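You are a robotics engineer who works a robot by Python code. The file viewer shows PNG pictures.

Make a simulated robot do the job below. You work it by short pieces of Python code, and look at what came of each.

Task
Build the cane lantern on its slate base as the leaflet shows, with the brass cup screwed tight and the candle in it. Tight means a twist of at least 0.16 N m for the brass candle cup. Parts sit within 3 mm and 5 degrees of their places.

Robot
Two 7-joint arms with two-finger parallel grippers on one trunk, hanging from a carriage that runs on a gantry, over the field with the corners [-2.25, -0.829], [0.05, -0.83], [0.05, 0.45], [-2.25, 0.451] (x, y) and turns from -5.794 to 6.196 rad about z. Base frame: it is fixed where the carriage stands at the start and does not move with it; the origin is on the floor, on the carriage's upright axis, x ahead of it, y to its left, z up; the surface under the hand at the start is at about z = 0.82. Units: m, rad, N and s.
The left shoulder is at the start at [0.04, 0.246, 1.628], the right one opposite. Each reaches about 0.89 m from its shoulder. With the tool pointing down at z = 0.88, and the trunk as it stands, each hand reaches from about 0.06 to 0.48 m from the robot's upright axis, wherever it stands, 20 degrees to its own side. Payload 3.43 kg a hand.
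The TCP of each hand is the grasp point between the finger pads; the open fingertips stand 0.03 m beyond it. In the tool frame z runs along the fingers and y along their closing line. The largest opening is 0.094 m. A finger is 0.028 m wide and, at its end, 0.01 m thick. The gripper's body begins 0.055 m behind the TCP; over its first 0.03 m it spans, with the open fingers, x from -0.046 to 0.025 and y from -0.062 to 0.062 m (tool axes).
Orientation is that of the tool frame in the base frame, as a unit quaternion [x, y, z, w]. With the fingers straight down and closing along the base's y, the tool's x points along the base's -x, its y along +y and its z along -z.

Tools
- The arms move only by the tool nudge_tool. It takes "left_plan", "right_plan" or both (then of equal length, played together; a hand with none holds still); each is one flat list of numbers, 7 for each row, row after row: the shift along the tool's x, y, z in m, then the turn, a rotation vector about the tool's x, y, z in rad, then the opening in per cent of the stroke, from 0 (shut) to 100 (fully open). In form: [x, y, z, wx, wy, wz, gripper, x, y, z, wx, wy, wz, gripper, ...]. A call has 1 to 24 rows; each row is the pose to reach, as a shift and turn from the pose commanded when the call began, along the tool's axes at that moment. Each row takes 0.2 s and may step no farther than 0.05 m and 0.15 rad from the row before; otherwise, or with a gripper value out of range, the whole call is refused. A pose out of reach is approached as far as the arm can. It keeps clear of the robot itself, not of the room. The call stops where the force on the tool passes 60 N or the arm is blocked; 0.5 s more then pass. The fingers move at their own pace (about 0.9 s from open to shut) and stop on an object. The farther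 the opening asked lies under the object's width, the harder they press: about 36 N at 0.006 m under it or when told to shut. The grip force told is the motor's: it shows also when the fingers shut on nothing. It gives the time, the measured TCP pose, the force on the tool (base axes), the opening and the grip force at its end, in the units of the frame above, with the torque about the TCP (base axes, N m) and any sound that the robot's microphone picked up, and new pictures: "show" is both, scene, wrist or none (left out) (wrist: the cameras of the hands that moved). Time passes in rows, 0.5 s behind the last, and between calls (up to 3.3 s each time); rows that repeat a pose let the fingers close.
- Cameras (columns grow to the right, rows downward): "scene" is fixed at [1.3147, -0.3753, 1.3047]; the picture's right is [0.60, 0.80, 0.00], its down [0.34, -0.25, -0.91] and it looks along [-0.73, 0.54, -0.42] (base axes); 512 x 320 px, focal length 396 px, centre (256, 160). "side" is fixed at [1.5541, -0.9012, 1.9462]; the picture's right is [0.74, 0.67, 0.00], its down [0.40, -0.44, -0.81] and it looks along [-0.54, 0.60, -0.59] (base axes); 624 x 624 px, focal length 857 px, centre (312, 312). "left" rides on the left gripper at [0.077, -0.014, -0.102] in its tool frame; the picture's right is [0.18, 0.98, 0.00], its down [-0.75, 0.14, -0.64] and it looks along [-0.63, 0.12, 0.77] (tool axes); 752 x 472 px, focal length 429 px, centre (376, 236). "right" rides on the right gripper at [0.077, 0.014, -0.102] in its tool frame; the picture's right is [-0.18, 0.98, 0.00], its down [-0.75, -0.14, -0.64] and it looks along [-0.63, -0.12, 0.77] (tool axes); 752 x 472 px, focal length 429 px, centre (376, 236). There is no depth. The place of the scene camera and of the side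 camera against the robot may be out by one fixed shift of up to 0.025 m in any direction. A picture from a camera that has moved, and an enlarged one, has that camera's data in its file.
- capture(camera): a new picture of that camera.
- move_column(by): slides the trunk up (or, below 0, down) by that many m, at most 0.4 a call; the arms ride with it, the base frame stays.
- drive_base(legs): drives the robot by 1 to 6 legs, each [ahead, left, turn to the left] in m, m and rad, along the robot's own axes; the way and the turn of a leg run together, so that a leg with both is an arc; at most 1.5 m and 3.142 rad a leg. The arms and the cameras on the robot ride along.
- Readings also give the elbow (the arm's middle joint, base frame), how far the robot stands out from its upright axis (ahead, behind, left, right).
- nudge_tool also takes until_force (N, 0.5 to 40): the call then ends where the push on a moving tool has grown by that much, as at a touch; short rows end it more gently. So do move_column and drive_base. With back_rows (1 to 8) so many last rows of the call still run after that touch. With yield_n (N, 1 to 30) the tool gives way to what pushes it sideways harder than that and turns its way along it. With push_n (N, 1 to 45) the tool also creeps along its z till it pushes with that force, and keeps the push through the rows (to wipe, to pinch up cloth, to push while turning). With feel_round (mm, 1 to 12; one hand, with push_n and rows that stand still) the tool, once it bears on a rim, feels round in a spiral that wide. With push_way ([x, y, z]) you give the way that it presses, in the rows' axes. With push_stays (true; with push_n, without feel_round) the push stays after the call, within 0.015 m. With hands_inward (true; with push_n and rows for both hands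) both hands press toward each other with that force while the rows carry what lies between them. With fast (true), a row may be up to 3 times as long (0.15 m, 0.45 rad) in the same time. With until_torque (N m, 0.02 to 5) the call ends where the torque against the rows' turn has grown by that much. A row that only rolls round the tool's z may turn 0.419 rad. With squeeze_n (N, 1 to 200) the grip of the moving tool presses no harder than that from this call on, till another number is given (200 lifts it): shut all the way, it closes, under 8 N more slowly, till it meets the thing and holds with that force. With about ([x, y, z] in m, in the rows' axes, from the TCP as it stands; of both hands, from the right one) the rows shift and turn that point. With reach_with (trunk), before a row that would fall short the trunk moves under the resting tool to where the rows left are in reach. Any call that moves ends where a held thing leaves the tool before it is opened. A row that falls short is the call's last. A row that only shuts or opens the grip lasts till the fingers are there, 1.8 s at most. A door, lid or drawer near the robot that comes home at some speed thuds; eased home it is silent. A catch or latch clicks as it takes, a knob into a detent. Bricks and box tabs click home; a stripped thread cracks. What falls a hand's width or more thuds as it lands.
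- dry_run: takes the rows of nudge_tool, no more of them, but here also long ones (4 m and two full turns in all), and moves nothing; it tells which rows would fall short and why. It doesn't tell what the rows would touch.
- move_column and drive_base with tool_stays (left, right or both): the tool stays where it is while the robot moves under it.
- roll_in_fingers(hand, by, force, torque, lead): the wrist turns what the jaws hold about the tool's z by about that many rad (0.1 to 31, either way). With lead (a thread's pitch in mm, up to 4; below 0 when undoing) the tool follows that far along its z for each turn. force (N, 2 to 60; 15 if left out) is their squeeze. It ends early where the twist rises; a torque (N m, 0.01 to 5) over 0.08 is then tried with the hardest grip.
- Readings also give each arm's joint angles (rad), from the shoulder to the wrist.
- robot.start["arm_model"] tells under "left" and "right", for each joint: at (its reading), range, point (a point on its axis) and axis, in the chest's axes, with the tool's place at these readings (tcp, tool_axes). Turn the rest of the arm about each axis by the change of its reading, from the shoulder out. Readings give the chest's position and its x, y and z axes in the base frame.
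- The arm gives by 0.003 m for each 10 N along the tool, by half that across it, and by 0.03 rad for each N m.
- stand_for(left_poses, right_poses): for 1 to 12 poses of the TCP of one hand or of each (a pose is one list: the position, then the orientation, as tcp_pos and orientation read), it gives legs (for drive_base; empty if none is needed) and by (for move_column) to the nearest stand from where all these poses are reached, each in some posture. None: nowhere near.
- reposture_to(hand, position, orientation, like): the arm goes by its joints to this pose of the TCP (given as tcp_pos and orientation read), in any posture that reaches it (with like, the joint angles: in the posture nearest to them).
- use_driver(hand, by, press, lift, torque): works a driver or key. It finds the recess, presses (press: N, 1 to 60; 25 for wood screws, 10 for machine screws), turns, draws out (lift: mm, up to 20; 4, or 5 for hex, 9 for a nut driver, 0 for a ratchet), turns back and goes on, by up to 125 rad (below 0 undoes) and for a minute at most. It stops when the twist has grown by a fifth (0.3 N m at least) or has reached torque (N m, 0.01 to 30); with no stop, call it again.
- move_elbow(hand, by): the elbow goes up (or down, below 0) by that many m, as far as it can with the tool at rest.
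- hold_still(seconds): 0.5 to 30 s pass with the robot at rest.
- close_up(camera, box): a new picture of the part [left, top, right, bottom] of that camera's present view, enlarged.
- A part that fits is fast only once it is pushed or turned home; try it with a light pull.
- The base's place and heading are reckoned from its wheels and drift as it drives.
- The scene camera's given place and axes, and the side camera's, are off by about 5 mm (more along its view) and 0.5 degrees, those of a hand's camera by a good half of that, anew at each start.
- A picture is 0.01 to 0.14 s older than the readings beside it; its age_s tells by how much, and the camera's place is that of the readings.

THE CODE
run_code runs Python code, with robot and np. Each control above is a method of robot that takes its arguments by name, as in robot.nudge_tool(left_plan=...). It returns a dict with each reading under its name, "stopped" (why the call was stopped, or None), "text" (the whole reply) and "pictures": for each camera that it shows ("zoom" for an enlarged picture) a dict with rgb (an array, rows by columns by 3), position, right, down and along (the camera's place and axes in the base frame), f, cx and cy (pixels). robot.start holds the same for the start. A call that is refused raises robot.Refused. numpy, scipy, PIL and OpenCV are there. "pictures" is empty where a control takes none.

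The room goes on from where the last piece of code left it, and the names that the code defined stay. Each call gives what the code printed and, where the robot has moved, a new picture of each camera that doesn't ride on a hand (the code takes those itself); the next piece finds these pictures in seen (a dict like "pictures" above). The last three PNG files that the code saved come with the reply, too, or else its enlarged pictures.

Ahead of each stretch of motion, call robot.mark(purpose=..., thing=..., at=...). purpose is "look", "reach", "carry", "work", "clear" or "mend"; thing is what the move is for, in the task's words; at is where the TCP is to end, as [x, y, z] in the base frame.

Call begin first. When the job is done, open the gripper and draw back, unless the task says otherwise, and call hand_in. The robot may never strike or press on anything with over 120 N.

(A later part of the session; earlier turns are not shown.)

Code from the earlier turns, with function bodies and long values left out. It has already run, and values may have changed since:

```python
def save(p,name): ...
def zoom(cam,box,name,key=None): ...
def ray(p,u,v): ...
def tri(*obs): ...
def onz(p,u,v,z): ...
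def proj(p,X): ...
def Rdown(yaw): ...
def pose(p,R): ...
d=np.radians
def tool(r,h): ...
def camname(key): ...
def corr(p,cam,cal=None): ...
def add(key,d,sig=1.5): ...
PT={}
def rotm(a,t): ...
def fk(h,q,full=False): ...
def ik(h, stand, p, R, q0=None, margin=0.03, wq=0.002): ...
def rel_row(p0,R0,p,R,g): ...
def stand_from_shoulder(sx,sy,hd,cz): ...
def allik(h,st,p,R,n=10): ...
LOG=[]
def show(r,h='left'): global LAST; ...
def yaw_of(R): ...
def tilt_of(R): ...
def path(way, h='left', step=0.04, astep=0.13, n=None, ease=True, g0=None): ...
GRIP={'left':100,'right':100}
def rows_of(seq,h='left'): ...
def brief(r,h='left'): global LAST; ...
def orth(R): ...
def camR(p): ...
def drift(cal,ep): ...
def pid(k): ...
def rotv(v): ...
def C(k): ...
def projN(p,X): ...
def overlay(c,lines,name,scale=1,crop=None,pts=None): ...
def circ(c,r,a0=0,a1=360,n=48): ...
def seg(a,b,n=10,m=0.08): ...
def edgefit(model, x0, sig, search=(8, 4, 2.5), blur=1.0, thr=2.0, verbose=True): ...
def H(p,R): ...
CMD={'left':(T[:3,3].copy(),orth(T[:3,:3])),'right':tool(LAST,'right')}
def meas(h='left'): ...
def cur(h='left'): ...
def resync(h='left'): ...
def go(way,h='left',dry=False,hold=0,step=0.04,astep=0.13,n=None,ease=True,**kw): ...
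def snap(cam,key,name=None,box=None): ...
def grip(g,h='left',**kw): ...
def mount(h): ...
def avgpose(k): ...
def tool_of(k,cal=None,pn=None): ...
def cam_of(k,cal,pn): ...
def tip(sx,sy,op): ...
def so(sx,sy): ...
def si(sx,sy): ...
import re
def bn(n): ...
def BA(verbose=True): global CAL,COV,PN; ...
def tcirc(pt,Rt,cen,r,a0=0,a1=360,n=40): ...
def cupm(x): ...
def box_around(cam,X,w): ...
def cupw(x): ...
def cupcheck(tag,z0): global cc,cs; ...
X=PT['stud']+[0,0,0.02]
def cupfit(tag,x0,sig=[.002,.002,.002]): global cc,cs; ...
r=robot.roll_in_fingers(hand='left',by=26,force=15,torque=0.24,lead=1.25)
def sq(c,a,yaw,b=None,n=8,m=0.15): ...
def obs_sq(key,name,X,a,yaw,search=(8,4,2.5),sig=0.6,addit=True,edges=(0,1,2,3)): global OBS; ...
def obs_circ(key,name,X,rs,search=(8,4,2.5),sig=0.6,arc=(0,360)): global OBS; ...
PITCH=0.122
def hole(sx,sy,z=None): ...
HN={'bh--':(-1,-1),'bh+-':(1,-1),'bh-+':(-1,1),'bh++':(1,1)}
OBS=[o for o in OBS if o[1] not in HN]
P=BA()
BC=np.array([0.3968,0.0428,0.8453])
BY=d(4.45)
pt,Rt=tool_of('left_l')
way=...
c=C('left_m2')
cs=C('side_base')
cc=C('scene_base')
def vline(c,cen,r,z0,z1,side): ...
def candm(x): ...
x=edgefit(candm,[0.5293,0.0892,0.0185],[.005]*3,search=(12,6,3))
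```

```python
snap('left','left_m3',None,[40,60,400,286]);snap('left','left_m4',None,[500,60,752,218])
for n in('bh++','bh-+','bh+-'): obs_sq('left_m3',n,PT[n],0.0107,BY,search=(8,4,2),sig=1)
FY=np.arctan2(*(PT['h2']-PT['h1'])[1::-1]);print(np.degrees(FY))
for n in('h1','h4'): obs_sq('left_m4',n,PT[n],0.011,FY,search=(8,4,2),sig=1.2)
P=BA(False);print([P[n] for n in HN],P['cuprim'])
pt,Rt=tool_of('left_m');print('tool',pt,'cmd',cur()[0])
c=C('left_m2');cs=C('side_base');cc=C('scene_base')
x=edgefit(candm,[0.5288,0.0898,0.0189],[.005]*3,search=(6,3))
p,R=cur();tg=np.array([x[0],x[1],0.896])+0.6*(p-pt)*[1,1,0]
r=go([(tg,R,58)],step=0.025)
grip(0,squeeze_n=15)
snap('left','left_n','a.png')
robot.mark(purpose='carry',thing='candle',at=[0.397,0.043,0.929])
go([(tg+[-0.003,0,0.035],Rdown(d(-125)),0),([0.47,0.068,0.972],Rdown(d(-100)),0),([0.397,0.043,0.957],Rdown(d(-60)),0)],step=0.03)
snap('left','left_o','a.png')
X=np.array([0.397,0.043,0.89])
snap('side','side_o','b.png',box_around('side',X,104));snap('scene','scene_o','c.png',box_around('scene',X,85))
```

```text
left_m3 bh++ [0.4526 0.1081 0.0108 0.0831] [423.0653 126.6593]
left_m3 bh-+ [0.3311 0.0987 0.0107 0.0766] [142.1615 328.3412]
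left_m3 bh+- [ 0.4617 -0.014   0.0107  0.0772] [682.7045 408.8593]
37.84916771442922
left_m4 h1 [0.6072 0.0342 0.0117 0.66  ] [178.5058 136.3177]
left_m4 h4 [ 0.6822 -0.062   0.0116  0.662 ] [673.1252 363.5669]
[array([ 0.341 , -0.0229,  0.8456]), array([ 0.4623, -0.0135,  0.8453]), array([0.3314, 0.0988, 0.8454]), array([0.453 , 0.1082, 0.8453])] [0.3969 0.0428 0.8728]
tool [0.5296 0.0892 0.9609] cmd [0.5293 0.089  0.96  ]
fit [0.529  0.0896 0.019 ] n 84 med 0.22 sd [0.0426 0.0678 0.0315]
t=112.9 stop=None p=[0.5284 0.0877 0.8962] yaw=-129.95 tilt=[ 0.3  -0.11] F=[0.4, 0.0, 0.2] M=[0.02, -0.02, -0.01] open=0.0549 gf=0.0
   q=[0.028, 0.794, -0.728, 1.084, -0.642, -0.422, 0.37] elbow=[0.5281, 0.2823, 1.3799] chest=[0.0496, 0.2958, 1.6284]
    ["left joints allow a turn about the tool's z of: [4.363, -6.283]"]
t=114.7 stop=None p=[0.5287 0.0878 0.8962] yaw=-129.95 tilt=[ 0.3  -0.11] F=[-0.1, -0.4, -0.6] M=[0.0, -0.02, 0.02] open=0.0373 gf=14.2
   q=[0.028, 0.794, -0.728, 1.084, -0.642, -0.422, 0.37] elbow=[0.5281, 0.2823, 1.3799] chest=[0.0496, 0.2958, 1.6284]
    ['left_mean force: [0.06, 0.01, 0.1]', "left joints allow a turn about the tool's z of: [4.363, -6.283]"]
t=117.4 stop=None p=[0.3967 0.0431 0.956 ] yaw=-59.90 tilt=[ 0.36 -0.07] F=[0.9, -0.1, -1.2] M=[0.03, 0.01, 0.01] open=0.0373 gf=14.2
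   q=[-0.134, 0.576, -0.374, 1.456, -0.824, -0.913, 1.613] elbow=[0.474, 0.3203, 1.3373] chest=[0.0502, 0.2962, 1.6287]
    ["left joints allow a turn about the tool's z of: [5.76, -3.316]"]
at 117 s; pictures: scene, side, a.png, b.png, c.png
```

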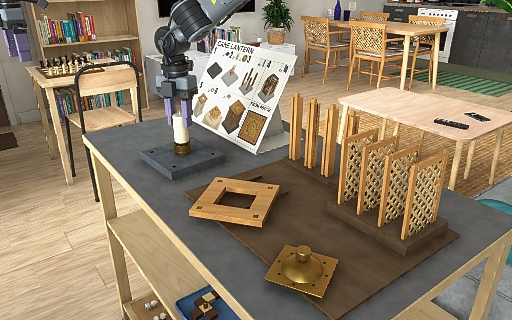

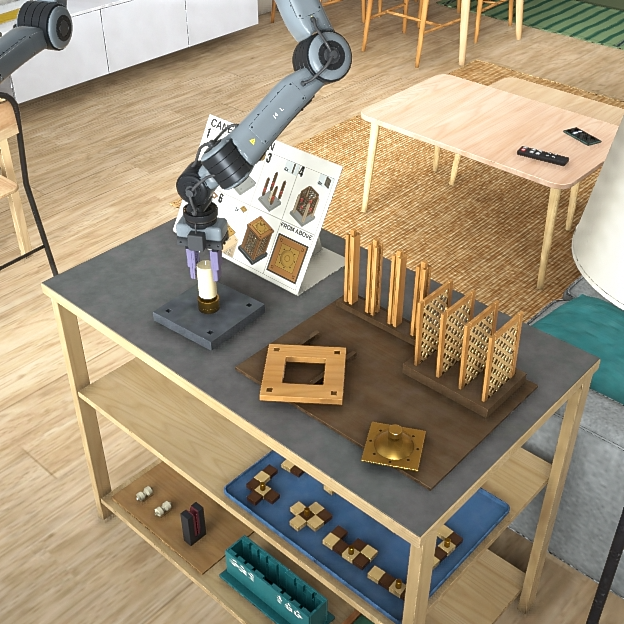

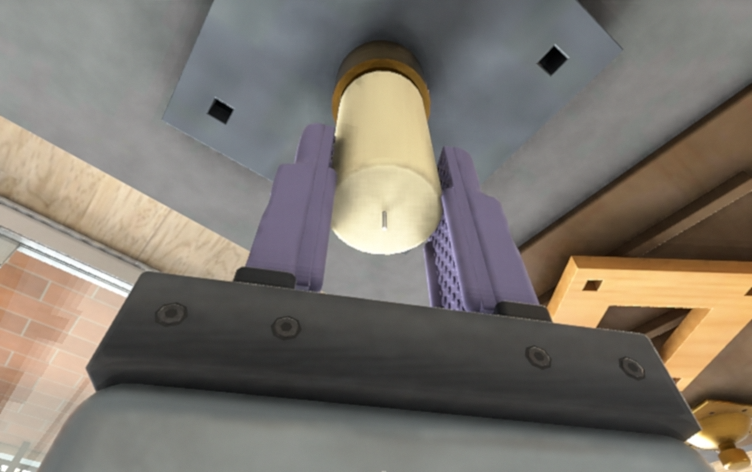

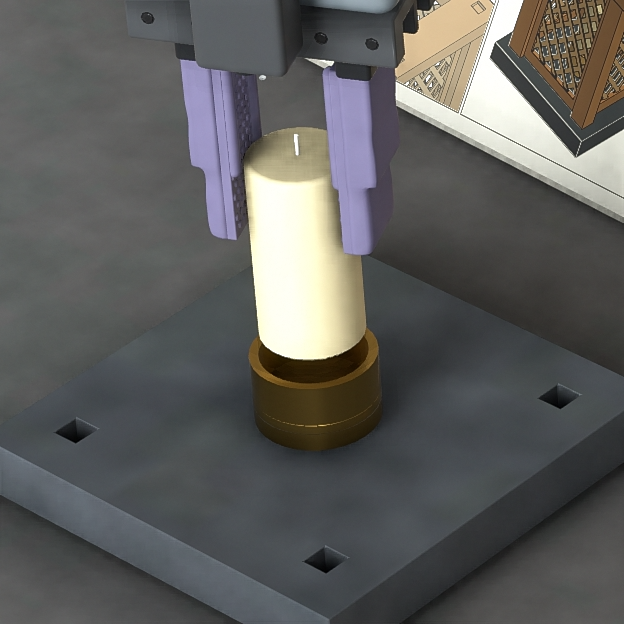

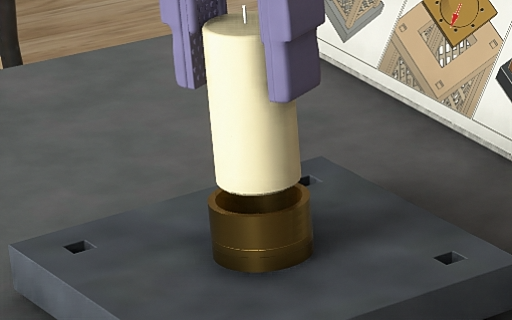

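```python
snap('left','left_o2',None,[190,20,590,271])
for n in('bh++','bh-+'): obs_sq('left_o2',n,PT[n],0.0107,BY,search=(8,4,2),sig=0.8)
add('side_o',{so(-1,-1):(147.5,18),si(-1,1):(321,38),so(-1,1):(372,43.5)},1.2)
P=BA(False)
pt,Rt=tool_of('left_o');print('tool',pt,tilt_of(Rt),'cmd',cur()[0],'cup',P['cuprim'])
c=C('left_o2');cs=C('side_o');cc=C('scene_o')
zb=pt[2]-0.074
def cand2(x):
    out=[]
    for k_ in(c,cs,cc):
        for s_ in(-1,1):
            L=vline(k_,x,0.019,zb+0.004,zb+0.04,s_);L[:,:2]+=(L[:,2:]-zb)*x[2:4];out.append((k_,L))
    return out
x=edgefit(cand2,[0.397,0.043,0,0],[.003,.003,.01,.01],search=(6,3,2))
print('candle bottom - cup',(x[:2]-P['cuprim'][:2])*1000)
overlay(c,[L for c_,L in cand2(x) if c_ is c]+[circ(P['cuprim'],0.023),circ(P['cuprim'],0.0195)],'a.png',2,[250,0,500,300])
```

```text
left_o2 bh++ [0.4524 0.1086 0.0108 0.0788] [681.4172  77.5457]
left_o2 bh-+ [0.3314 0.0988 0.0107 0.0777] [ 299.4322 -279.0444]
tool [0.3961 0.0434 0.9563] [ 0.3082 -0.0966] cmd [0.397 0.043 0.957] cup [0.3969 0.0429 0.8729]
fit [ 0.3955  0.0443  0.0106 -0.0016] n 81 med 0.24 sd [0.2422 0.1967 9.8659 7.5786]
candle bottom - cup [-1.378   1.4232]
at 117 s; pictures: a.png
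```

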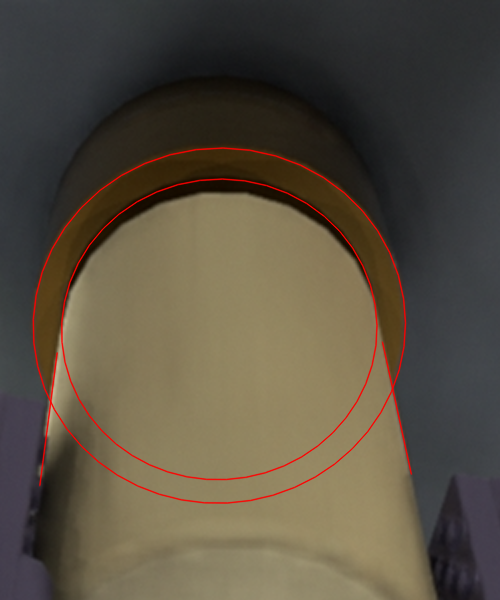

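```python
OBS=[o for o in OBS if not(o[0]=='left_o2' and o[1]=='bh-+')]
obs_sq('left_o2','bh--',PT['bh--'],0.0107,BY,search=(8,4,2),sig=0.8)
P=BA(False);c=C('left_o2');cs=C('side_o');cc=C('scene_o');pt,Rt=tool_of('left_o')
def az(k_,X): dv=k_['position']-X;return np.degrees(np.arctan2(dv[1],dv[0]))
def cand3(x):
    out=[];zb=x[4];b=np.array([x[0],x[1],zb]);t=b+np.array([x[2],x[3],1])*x[5]
    for k_ in(c,cs,cc):
        for s_ in(-1,1):
            L=vline(k_,x,0.019,zb+0.004,zb+0.04,s_);L[:,:2]+=(L[:,2:]-zb)*x[2:4];out.append((k_,L))
        a=az(k_,b)
        out.append((k_,circ(b+[0,0,0.0007],0.0187,a-55,a+55,20)))
        out.append((k_,circ(t-[0,0,0.0007],0.0187,a+180-30,a+180+30,14)))
    return out
x=edgefit(cand3,[0.3965,0.0435,0,0,0.8825,0.072],[.003,.003,.01,.01,.003,.003],search=(6,3,2))
print('candle bottom - cup',(x[:2]-P['cuprim'][:2])*1000,pt,x[4]-pt[2])
overlay(c,[L for c_,L in cand3(x) if c_ is c],'a.png',1.5,[200,0,550,472])
overlay(cs,[L for c_,L in cand3(x) if c_ is cs],'b.png',2,[200,100,420,420])
```

```text
left_o2 bh-- [ 0.3408 -0.0227  0.0107  0.082 ] [ 57.2936 172.2652]
fit [ 0.3955  0.0444 -0.0012  0.0019  0.8803  0.0743] n 182 med 0.23 sd [0.056  0.0558 1.8424 1.9177 0.0744 0.1056]
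candle bottom - cup [-1.2863  1.484 ] [0.3961 0.0434 0.9562] -0.07594219187521567
at 117 s; pictures: a.png, b.png
```

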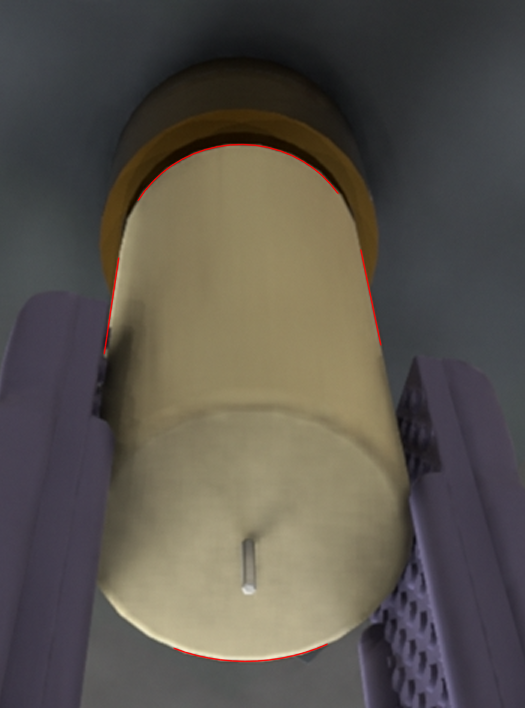

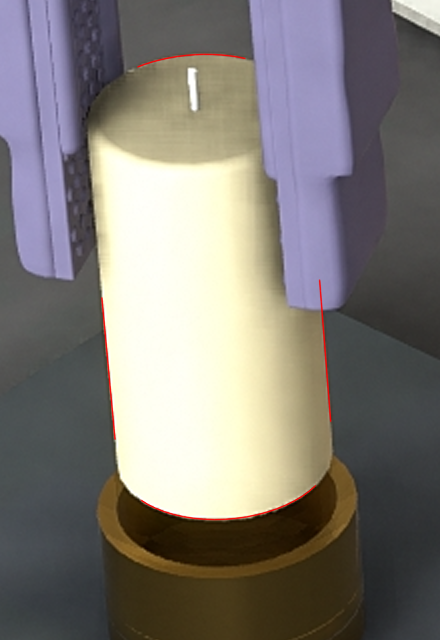

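```python
def brief(r,h='left'):
    global LAST
    LAST=r;LOG.append({k:v for k,v in r.items() if k!='pictures'})
    p,R=tool(r,h)
    print(f"t={r['time']} stop={(r['stopped'] or '')[:110]} p={p} yaw={yaw_of(R):.2f} tilt={tilt_of(R).round(2)} F={r[h+'_force']} M={r[h+'_moment']} open={r[h+'_opening']} gf={r[h+'_gripper_force']}\n   q={r[h+'_joint angles']} elbow={r[h+'_elbow']} chest={r['chest position']}")
    std=('time','left_tcp','left_ori','left_force:','left_moment:','left_opening','left_gripper','left_joint','left_elbow','right_','trunk travel','robot x','stands out','chest','left joints allow','stopped in row')
    ex=[l for l in r['text'].split('\n') if not l.startswith(std)]
    if r['stopped'] and len(r['stopped'])>110 and 'as much as was asked' not in r['stopped']: ex.append(r['stopped'])
    if ex: print('   ',ex)
def go(way,h='left',dry=False,hold=0,step=0.04,astep=0.13,n=None,ease=True,**kw):
    seq=path(way,h,step,astep,n,ease);seq+= [seq[-1]]*hold
    if dry:
        k=int(np.ceil(len(seq)/24));sq=seq[::-1][::k][::-1]
        t=robot.dry_run(**{h+'_plan':rows_of(sq,h)})['text'];print(len(seq),'rows;',t);return t
    while seq:
        m=len(seq) if len(seq)<=24 else int(np.ceil(len(seq)/np.ceil(len(seq)/24)))
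        part,seq=seq[:m],seq[m:];c0=cur(h)
        r=robot.nudge_tool(**{h+'_plan':rows_of(part,h)},**kw);GRIP[h]=part[-1][2];brief(r,h)
        CMD[h]=part[-1][:2];pm,Rm=meas(h)
        if r['stopped']:
            mm=re.search(r'row (\d+)',r['stopped'])
            if mm and "row's line" in r['stopped']:
                i=int(mm[1])-1;a=part[i-1][0] if i>0 else c0[0];b=part[i][0];u=b-a
                u=u/np.linalg.norm(u) if np.linalg.norm(u)>1e-6 else np.array([0,0,1.])
                CMD[h]=(a+u*((pm-a)@u),part[i][1]);GRIP[h]=part[i][2]
            else: resync(h)
            break
        if 'push_n' in kw: CMD[h]=(np.array([*CMD[h][0][:2],pm[2]]),CMD[h][1])
        if 'yield_n' in kw or 'feel_round' in kw or 'short' in r['text']: CMD[h]=(pm,CMD[h][1])
    return r
p,R=cur();p=p+[0.0013,-0.0015,0]
r=go([(p+[0,0,-0.003],R,0),(p+[0,0,-0.030],R,0)],step=0.002,ease=False,until_force=4)
print('sank',0.957-meas()[0][2])
snap('side','side_p','b.png',box_around('side',X,104));snap('left','left_p','a.png')
```

```text
t=120.9 stop=stopped in row 15 (left hand): the force on the tool changed by as much as was asked; the commanded pose now l p=[0.3986 0.0426 0.9335] yaw=-60.00 tilt=[ 0.1  -0.06] F=[0.4, -0.1, 0.1] M=[-0.02, 0.02, 0.04] open=0.0373 gf=14.1
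   q=[-0.105, 0.559, -0.419, 1.365, -0.74, -0.867, 1.541] elbow=[0.4653, 0.3083, 1.3323] chest=[0.0504, 0.2963, 1.6287]
sank 0.023499999999999965
at 121 s; pictures: scene, side, b.png, a.png
```

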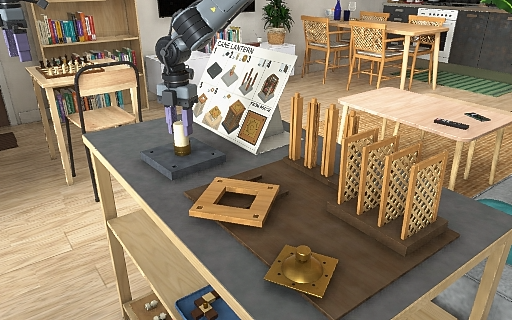

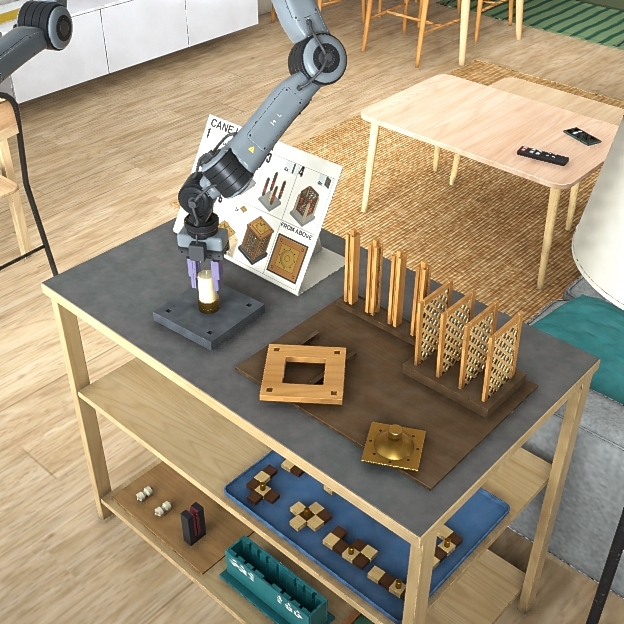

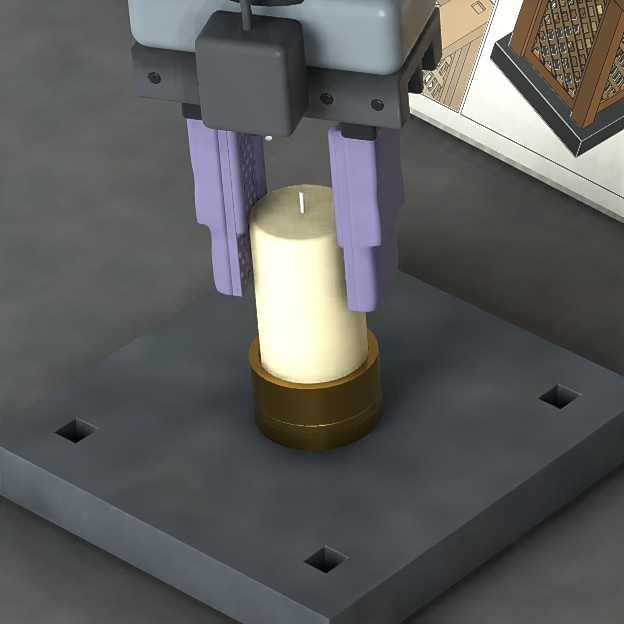

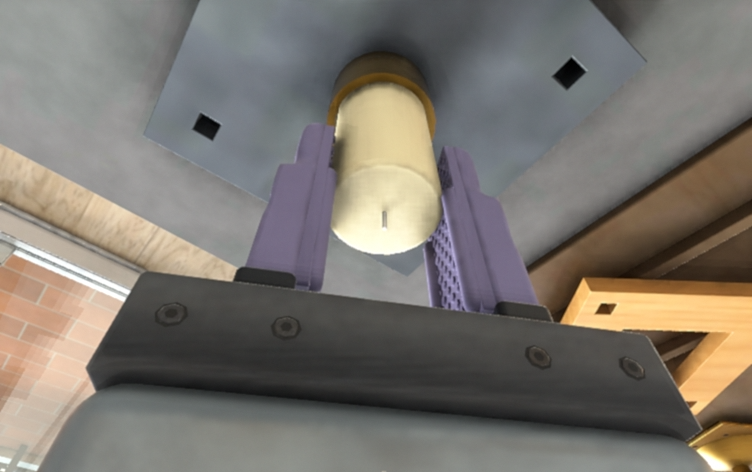

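```python
c=C('left_c2');cx0=onz(c,355.5,229,0.8543)
xx=edgefit(lambda x:[(c,circ([x[0],x[1],0.8543],0.023)),(c,circ([x[0],x[1],0.8543],0.0195))],[0.6152,0.216],[.01,.01],search=(14,6,3))
a=az(c,np.array([*xx,0]))+180
xf=edgefit(lambda x:[(c,circ([xx[0],xx[1],0.8543-x[0]],0.0195,a-50,a+50))],[0.016],[.005],search=(14,6,3),thr=0.8)
def boxedges(cen,a,b,z0,z1,R=np.eye(3)):
    Pq=[np.array([sx*a/2,sy*b/2,0]) for sx,sy in((-1,-1),(1,-1),(1,1),(-1,1))];out=[]
    for i in range(4):
        for A_,B_ in((Pq[i]+[0,0,z0],Pq[i]+[0,0,z1]),(Pq[i]+[0,0,z0],Pq[(i+1)%4]+[0,0,z0]),(Pq[i]+[0,0,z1],Pq[(i+1)%4]+[0,0,z1])):
            out.append(np.array(cen)+np.array([A_,B_])@R.T)
    return out
snap('side','side_pt','c.png',[335,220,439,324])
L=[]
for i in range(4):
    L+=boxedges([0.601+0.06*i,0.2735,0],0.022,0.022,0.839,1.011)+boxedges([0.601+0.06*i,0.2735,0],0.01,0.01,1.011,1.021)
overlay(C('side_pt'),L,'a.png',2,[0,0,624,400])
overlay(C('left_a2'),L,'b.png',2.5,[450,180,752,472])
```

```text
fit [0.6147 0.2158] n 96 med 0.25 sd [0.0289 0.032 ]
fit [0.0184] n 39 med 0.73 sd [0.1167]
at 121 s; pictures: c.png, a.png, b.png
```

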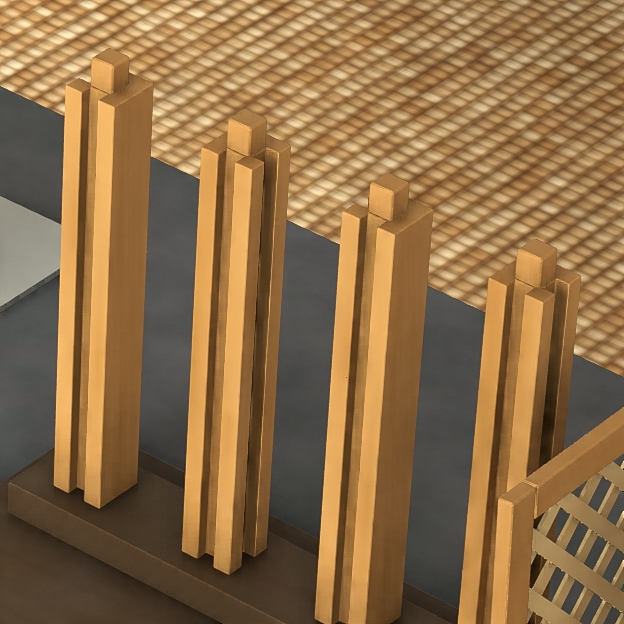

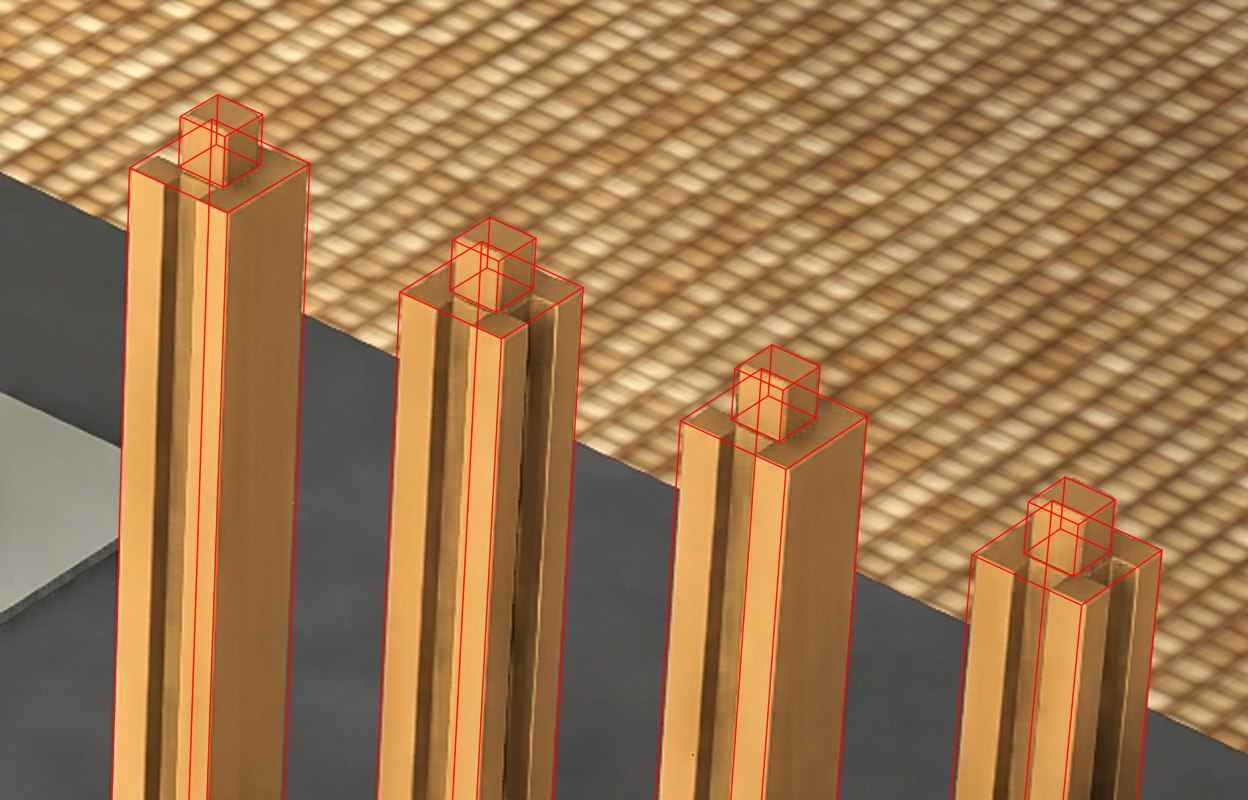

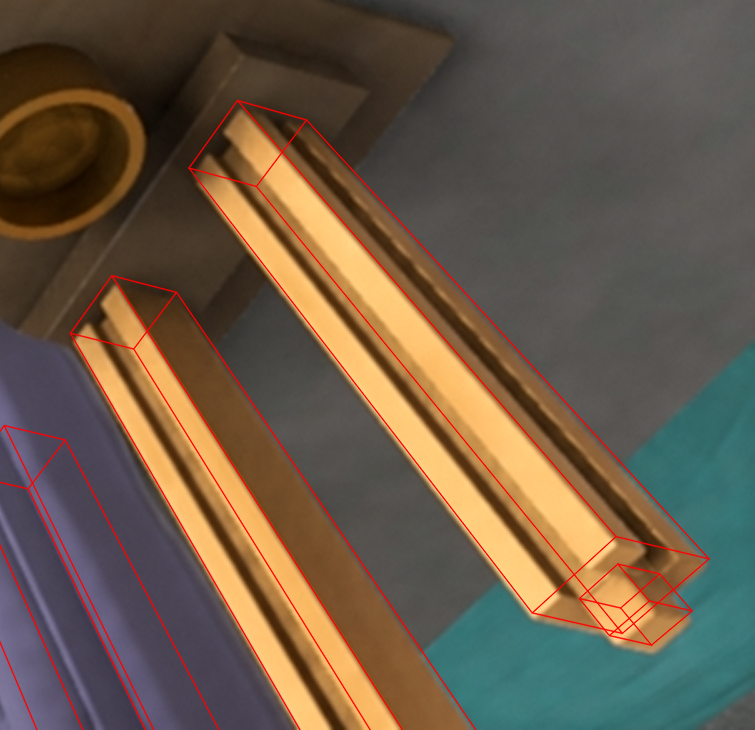

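```python
p,R=cur()
robot.mark(purpose='clear',thing='candle',at=[0.40,0.045,0.99])
grip(54)
robot.mark(purpose='reach',thing='post',at=[0.661,0.2735,1.004])
go([(p+[0,0,0.045],R,54),([0.50,0.14,1.06],Rdown(d(-35)),48),([0.661,0.2735,1.062],Rdown(0),42)])
snap('left','left_q','a.png')
snap('left','left_q2','b.png',[260,0,520,200])
snap('side','side_q','c.png',box_around('side',X,104));snap('scene','scene_q',None,box_around('scene',X,85))
cs=C('side_q');cc=C('scene_q')
edgefit(lambda x:[(k_,circ([0.3969,0.0429,x[0]-0.0007],0.0187,az(k_,X)+140,az(k_,X)+220)) for k_ in (cs,cc)],[0.9305],[.003],search=(8,4,2))
```

```text
t=121.9 stop= p=[0.3986 0.0428 0.9331] yaw=-60.00 tilt=[ 0.1  -0.06] F=[-0.2, 0.1, 0.6] M=[0.0, 0.01, 0.0] open=0.0512 gf=0.0
   q=[-0.105, 0.557, -0.419, 1.363, -0.738, -0.867, 1.539] elbow=[0.4668, 0.3091, 1.3332] chest=[0.0504, 0.2963, 1.6288]
    ['left_mean force: [0.16, -0.01, -0.26]']
t=125.7 stop= p=[0.6603 0.2719 1.0631] yaw=-0.11 tilt=[ 0.46 -0.23] F=[-0.5, -0.3, 0.5] M=[0.0, 0.04, -0.01] open=0.0396 gf=0.0
   q=[-0.84, 0.654, 0.654, 1.536, -1.126, -0.545, 2.204] elbow=[0.4969, 0.4873, 1.4389] chest=[0.0504, 0.2963, 1.6287]
fit [0.9315] n 96 med 0.48 sd [0.0573]
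at 126 s; pictures: scene, side, a.png, b.png, c.png
```

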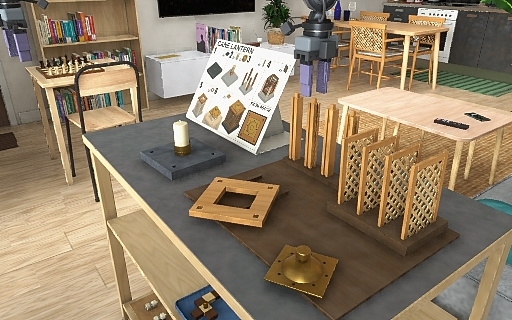

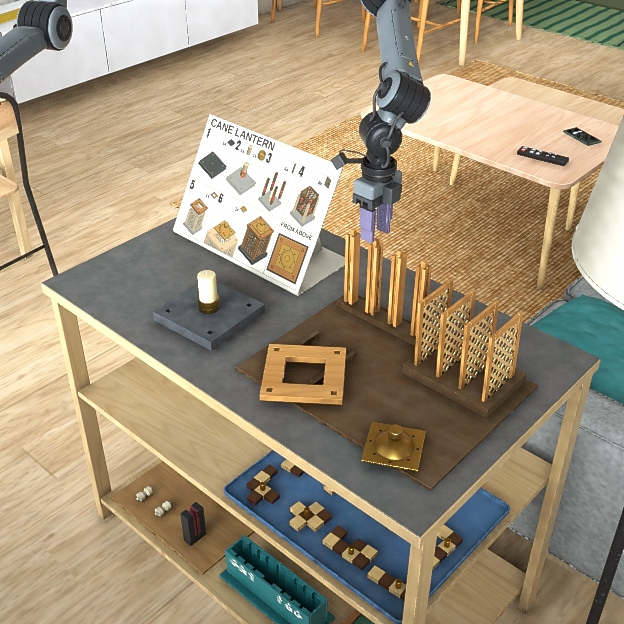

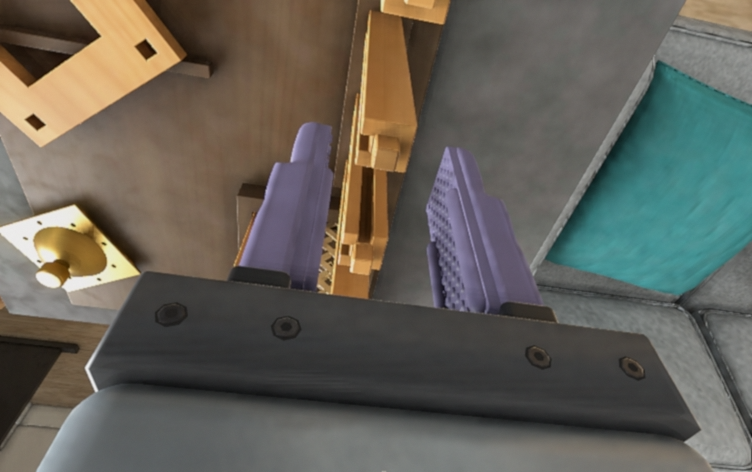

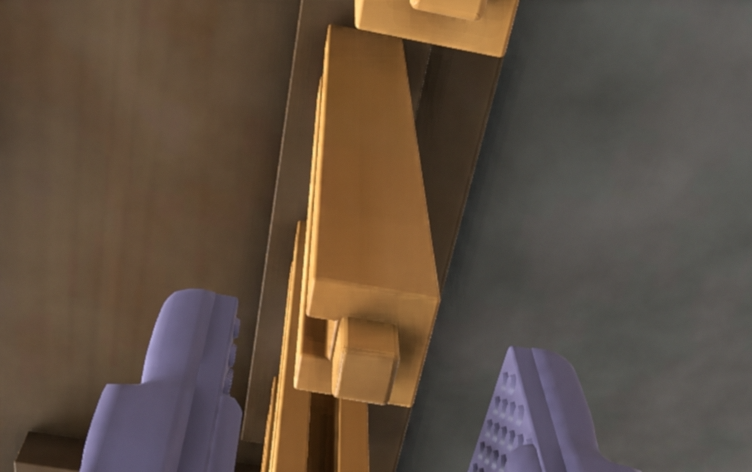

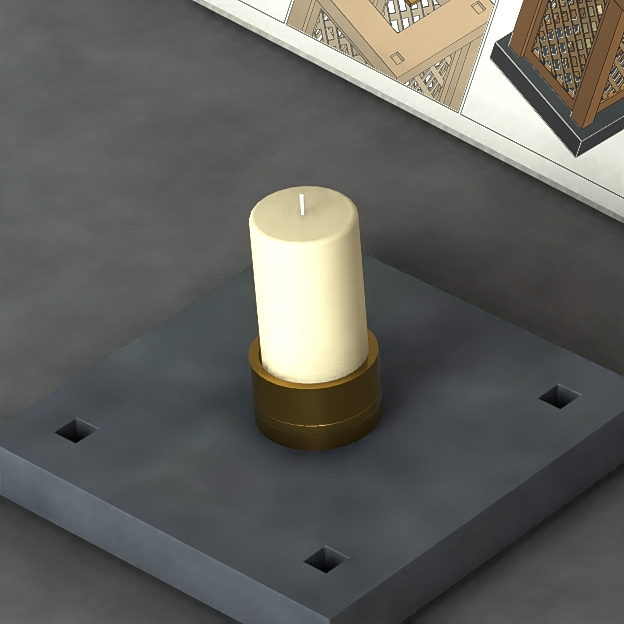

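```python
PW=0.022;PL=0.170;TW=0.010
def post_edges(c,b,R,zr=(0.003,0.165),bottom=True,top=False,tenon=False,btenon=None,m=0.1):
    # b: centre of the lower shoulder, R: post axes. visible edges as seen from camera c
    v=R.T@(c['position']-b);out=[]
    def box(w,z0,z1,zr,bot,tp):
        Pq=[np.array([sx*w/2,sy*w/2,0]) for sx,sy in((-1,-1),(1,-1),(1,1),(-1,1))]
        N=[np.array(n_) for n_ in((0,-1,0),(1,0,0),(0,1,0),(-1,0,0))]
        vis=[(v@N[i]-w/2)>0 for i in range(4)]
        wide=[(v@N[i]-w/2)/np.linalg.norm(v[:2])>0.2 for i in range(4)]
        for i in range(4):
            if zr is not None and ((vis[i]!=vis[i-1]) or (wide[i] and wide[i-1])):
                out.append(seg(Pq[i]+[0,0,zr[0]],Pq[i]+[0,0,zr[1]],max(4,int((zr[1]-zr[0])/0.006)),0.02))
            A_,B_=Pq[i],Pq[(i+1)%4]
            parts=[(A_,A_+(B_-A_)*0.33),(A_+(B_-A_)*0.67,B_)] if w>0.02 else [(A_,B_)]
            for a_,b_ in parts:
                if bot and wide[i]: out.append(seg(a_+[0,0,z0],b_+[0,0,z0],4,0.2))
                if tp: out.append(seg(a_+[0,0,z1],b_+[0,0,z1],4,0.2))
    box(PW,0,PL,zr,bottom,top)
    if tenon: box(TW,PL,PL+0.01,None,False,True)
    if btenon: box(TW,-btenon,0,(-btenon+0.001,-btenon+0.005),True,False)
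    return [(c,b+L@R.T) for L in out]
def Rpost(yaw,tx,ty): return rotv(np.array([-ty,tx,0]))@rotm([0,0,1],yaw)
def rackfit(key,i,name=None):
    c=C(key)
    mdl=lambda x:post_edges(c,np.array(x[:3]),Rpost(x[3],0,0),zr=(0.06,0.165),bottom=False,top=True,tenon=True)
    x=edgefit(mdl,[0.601+0.06*i,0.2735,0.841,0],[.004,.004,.001,.02],search=(20,10,5,3))
    overlay(c,[L for _,L in mdl(x)],name);return x
x=rackfit('left_q2',1,'a.png')
pt,Rt=tool_of('left_q');print(pt,cur()[0],tilt_of(Rt),yaw_of(Rt))
```

```text
Traceback (most recent call last):
  File "code46", line 29, in <module>
    x=rackfit('left_q2',1,'a.png')
  File "code46", line 27, in rackfit
    x=edgefit(mdl,[0.601+0.06*i,0.2735,0.841,0],[.004,.004,.001,.02],search=(20,10,5,3))
  File "code26", line 39, in edgefit
    sol=least_squares(f,x,x_scale=np.array(sig),loss='soft_l1',f_scale=0.7);x=sol.x
  File "code26", line 38, in f
    return np.concatenate([(((projN(c,L)-t)*nr).sum(1))[ok] for (c,L),(t,nr,ok) in zip(model(y),T)]+[(y-x0)/np.array(sig)])
                              ~~~~~~~~~~^~
ValueError: operands could not be broadcast together with shapes (17,2) (4,2)
at 126 s; pictures: none, as the robot has not moved
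```

```python
def rigidfit(E,b0,yaw0,sig,search=(8,4,2.5),tilt0=(0,0),**kw):
    # E: list of (cam, world polyline) made for pose (b0,yaw0,tilt0); returns x,y,z,yaw,tx,ty (axis lean per height)
    R0=Rpost(yaw0,*tilt0);Lc=[(c,(L-b0)@R0) for c,L in E]
    mdl=lambda x:[(c,x[:3]+L@Rpost(*x[3:6]).T) for c,L in Lc]
    x=edgefit(mdl,[*b0,yaw0,*tilt0],sig,search=search,**kw);return x,mdl(x)
def rackfit(key,i,name=None):
    c=C(key);b=np.array([0.601+0.06*i,0.2735,0.841])
    x,E=rigidfit(post_edges(c,b,np.eye(3),zr=(0.06,0.165),bottom=False,top=True,tenon=True),b,0,[.004,.004,.001,.02,1e-4,1e-4],search=(20,10,5,3))
    overlay(c,[L for _,L in E],name);return x
x=rackfit('left_q2',1,'a.png')
pt,Rt=tool_of('left_q');print(pt,cur()[0],tilt_of(Rt),yaw_of(Rt))
```

```text
fit [ 0.6619  0.2731  0.8419  0.0178  0.     -0.    ] n 80 med 0.21 sd [0.234  0.0709 0.4534 4.3387 0.1    0.1005]
[0.66   0.2718 1.0626] [0.661  0.2735 1.062 ] [ 0.4729 -0.2083] -0.14515684991954142
at 126 s; pictures: a.png
```

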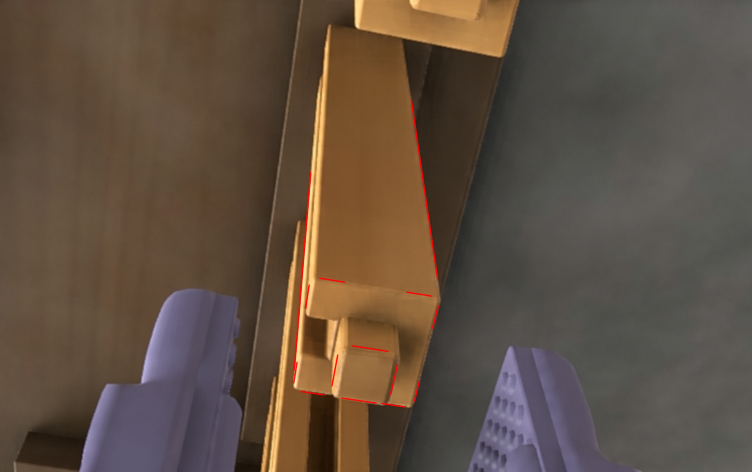

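```python
def fixtilt(tx,ty,h='left'):
    # tell my bookkeeping that the commanded tool z leans by (tx,ty) degrees more than I thought
    CMD[h]=(CMD[h][0],rotv(np.radians([ty,-tx,0]))@CMD[h][1])
fixtilt(0.28,-0.11);print(tilt_of(cur()[1]))
tg=np.array([0.6622,0.2742,1.004])
go([(tg,Rdown(0),36)],step=0.025)
grip(0,squeeze_n=30)
snap('left','left_r','a.png')
robot.mark(purpose='carry',thing='post',at=[0.331,0.099,1.009])
r=go([(tg+[0,0,0.03],Rdown(0),0)],step=0.006,until_force=12)
snap('left','left_s','b.png')
snap('side','side_s','c.png',box_around('side',np.array([0.661,0.2735,0.93]),130))
```

```text
[ 0.28 -0.11]
t=127.4 stop= p=[0.6611 0.2722 1.0053] yaw=-0.23 tilt=[-0.23  0.23] F=[0.9, 0.3, -0.1] M=[0.02, 0.0, -0.04] open=0.0336 gf=0.1
   q=[-0.714, 0.649, 0.513, 1.33, -0.988, -0.527, 2.056] elbow=[0.4951, 0.4606, 1.4142] chest=[0.0504, 0.2963, 1.6287]
t=128.2 stop= p=[0.661  0.2723 1.0054] yaw=-0.23 tilt=[-0.23  0.23] F=[0.2, 0.3, -0.5] M=[-0.01, 0.0, -0.02] open=0.0254 gf=28.5
   q=[-0.714, 0.649, 0.513, 1.33, -0.988, -0.527, 2.056] elbow=[0.4951, 0.4606, 1.4142] chest=[0.0504, 0.2963, 1.6287]
    ['left_mean force: [0.19, 0.28, 0.1]']
t=130.1 stop= p=[0.6611 0.2723 1.0347] yaw=-0.23 tilt=[-0.23  0.12] F=[-0.6, -0.2, -1.4] M=[0.03, 0.0, 0.0] open=0.0254 gf=28.3
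   q=[-0.78, 0.651, 0.592, 1.436, -1.068, -0.541, 2.133] elbow=[0.499, 0.4782, 1.4247] chest=[0.0504, 0.2963, 1.6287]
at 130 s; pictures: scene, side, a.png, b.png, c.png
```

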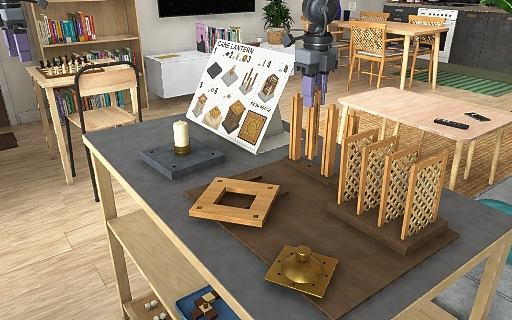

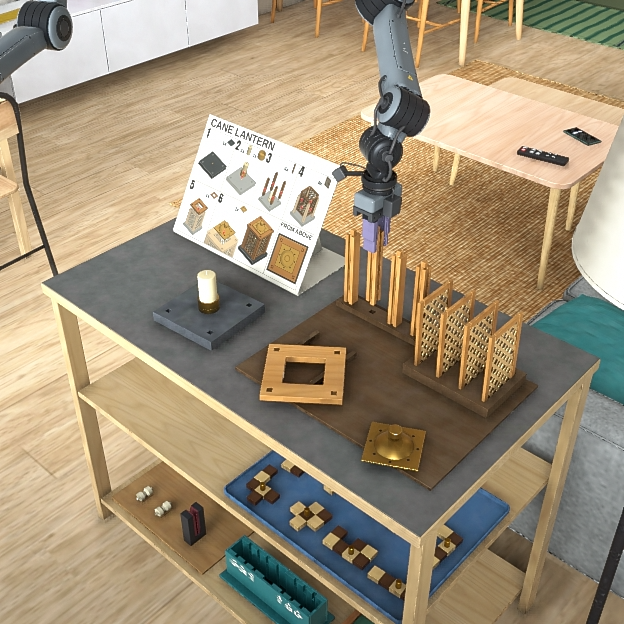

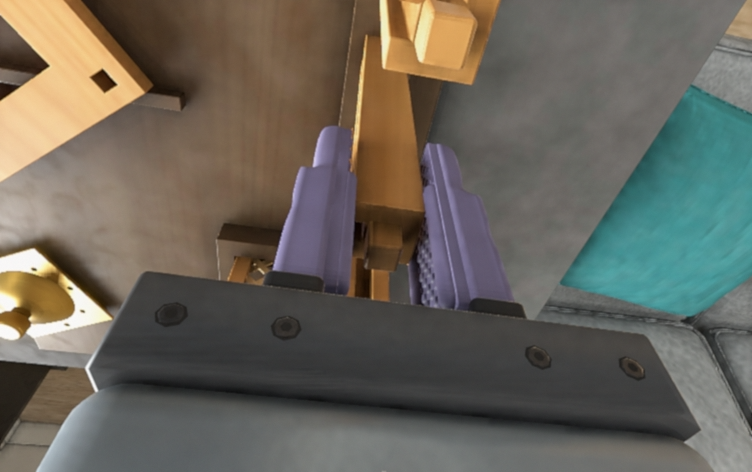

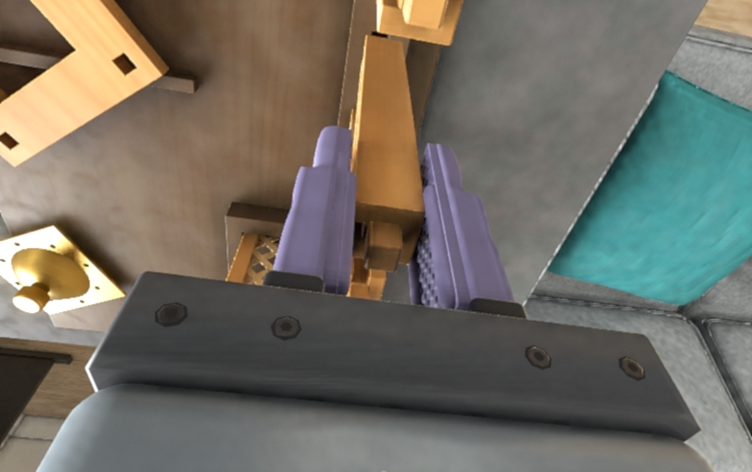

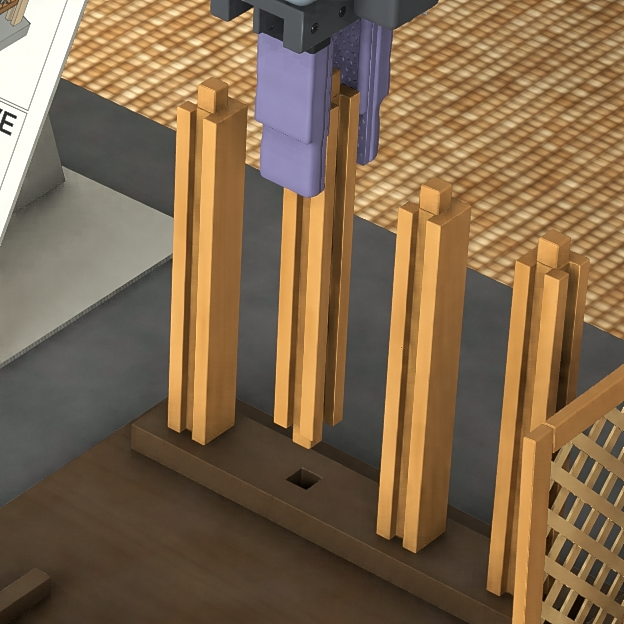

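```python
snap('left','left_s2','a.png',[290,120,480,300])
snap('scene','scene_s','b.png',box_around('scene',np.array([0.661,0.2735,1.035]),60))
snap('scene','scene_s2','c.png',box_around('scene',np.array([0.661,0.2735,0.865]),60))
```

```text
at 130 s; pictures: a.png, b.png, c.png
```

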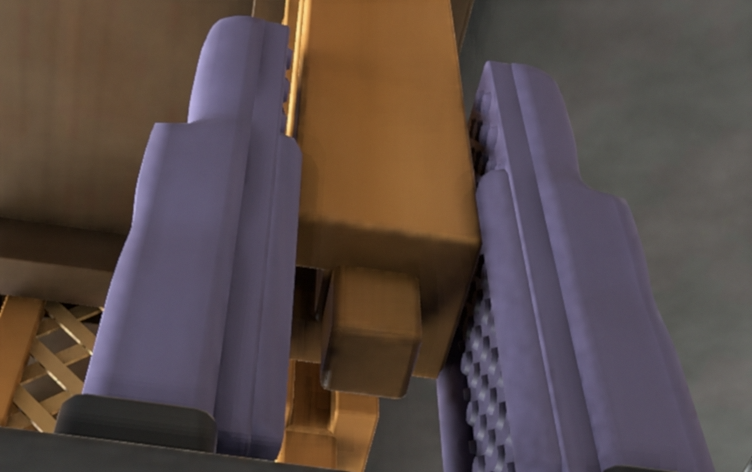

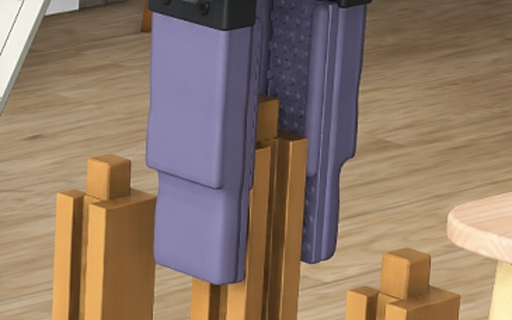

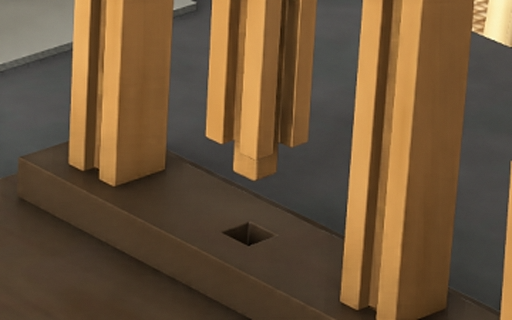

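```python
HOLE={n:hole(*s_) for n,s_ in HN.items()}
for n in HN: print(n,HOLE[n],PT[n])
h=PT['bh-+']
way=[([0.657,0.22,1.048],Rdown(d(1)),0),([0.55,0.165,1.055],Rdown(d(2)),0),([0.41,0.135,1.05],Rdown(d(4)),0),([h[0],h[1],1.031],Rdown(BY),0)]
t=go(way,dry=True)
if 'every row' in t:
    go(way,step=0.035)
    snap('left','left_t','a.png')
    snap('side','side_t','b.png',box_around('side',h+[0,0,0.08],110))
    snap('scene','scene_t','c.png',box_around('scene',h+[0,0,0.03],85))
```

```text
bh-- [ 0.3407 -0.0227  0.8453] [ 0.3408 -0.0228  0.8456]
bh+- [ 0.4623 -0.0133  0.8453] [ 0.4621 -0.0135  0.8453]
bh-+ [0.3313 0.0989 0.8453] [0.3312 0.0989 0.8453]
bh++ [0.4529 0.1083 0.8453] [0.4528 0.1083 0.8452]
13 rows; every row is in reach
t=133.5 stop= p=[0.3299 0.098  1.0331] yaw=4.47 tilt=[-0.12  0.11] F=[0.3, -0.8, -0.4] M=[0.01, -0.01, -0.03] open=0.0254 gf=28.2
   q=[-0.471, 0.257, 0.003, 1.881, -0.942, -1.283, 2.564] elbow=[0.3713, 0.4161, 1.3211] chest=[0.0504, 0.2963, 1.6292]
at 133 s; pictures: scene, side, a.png, b.png, c.png
```

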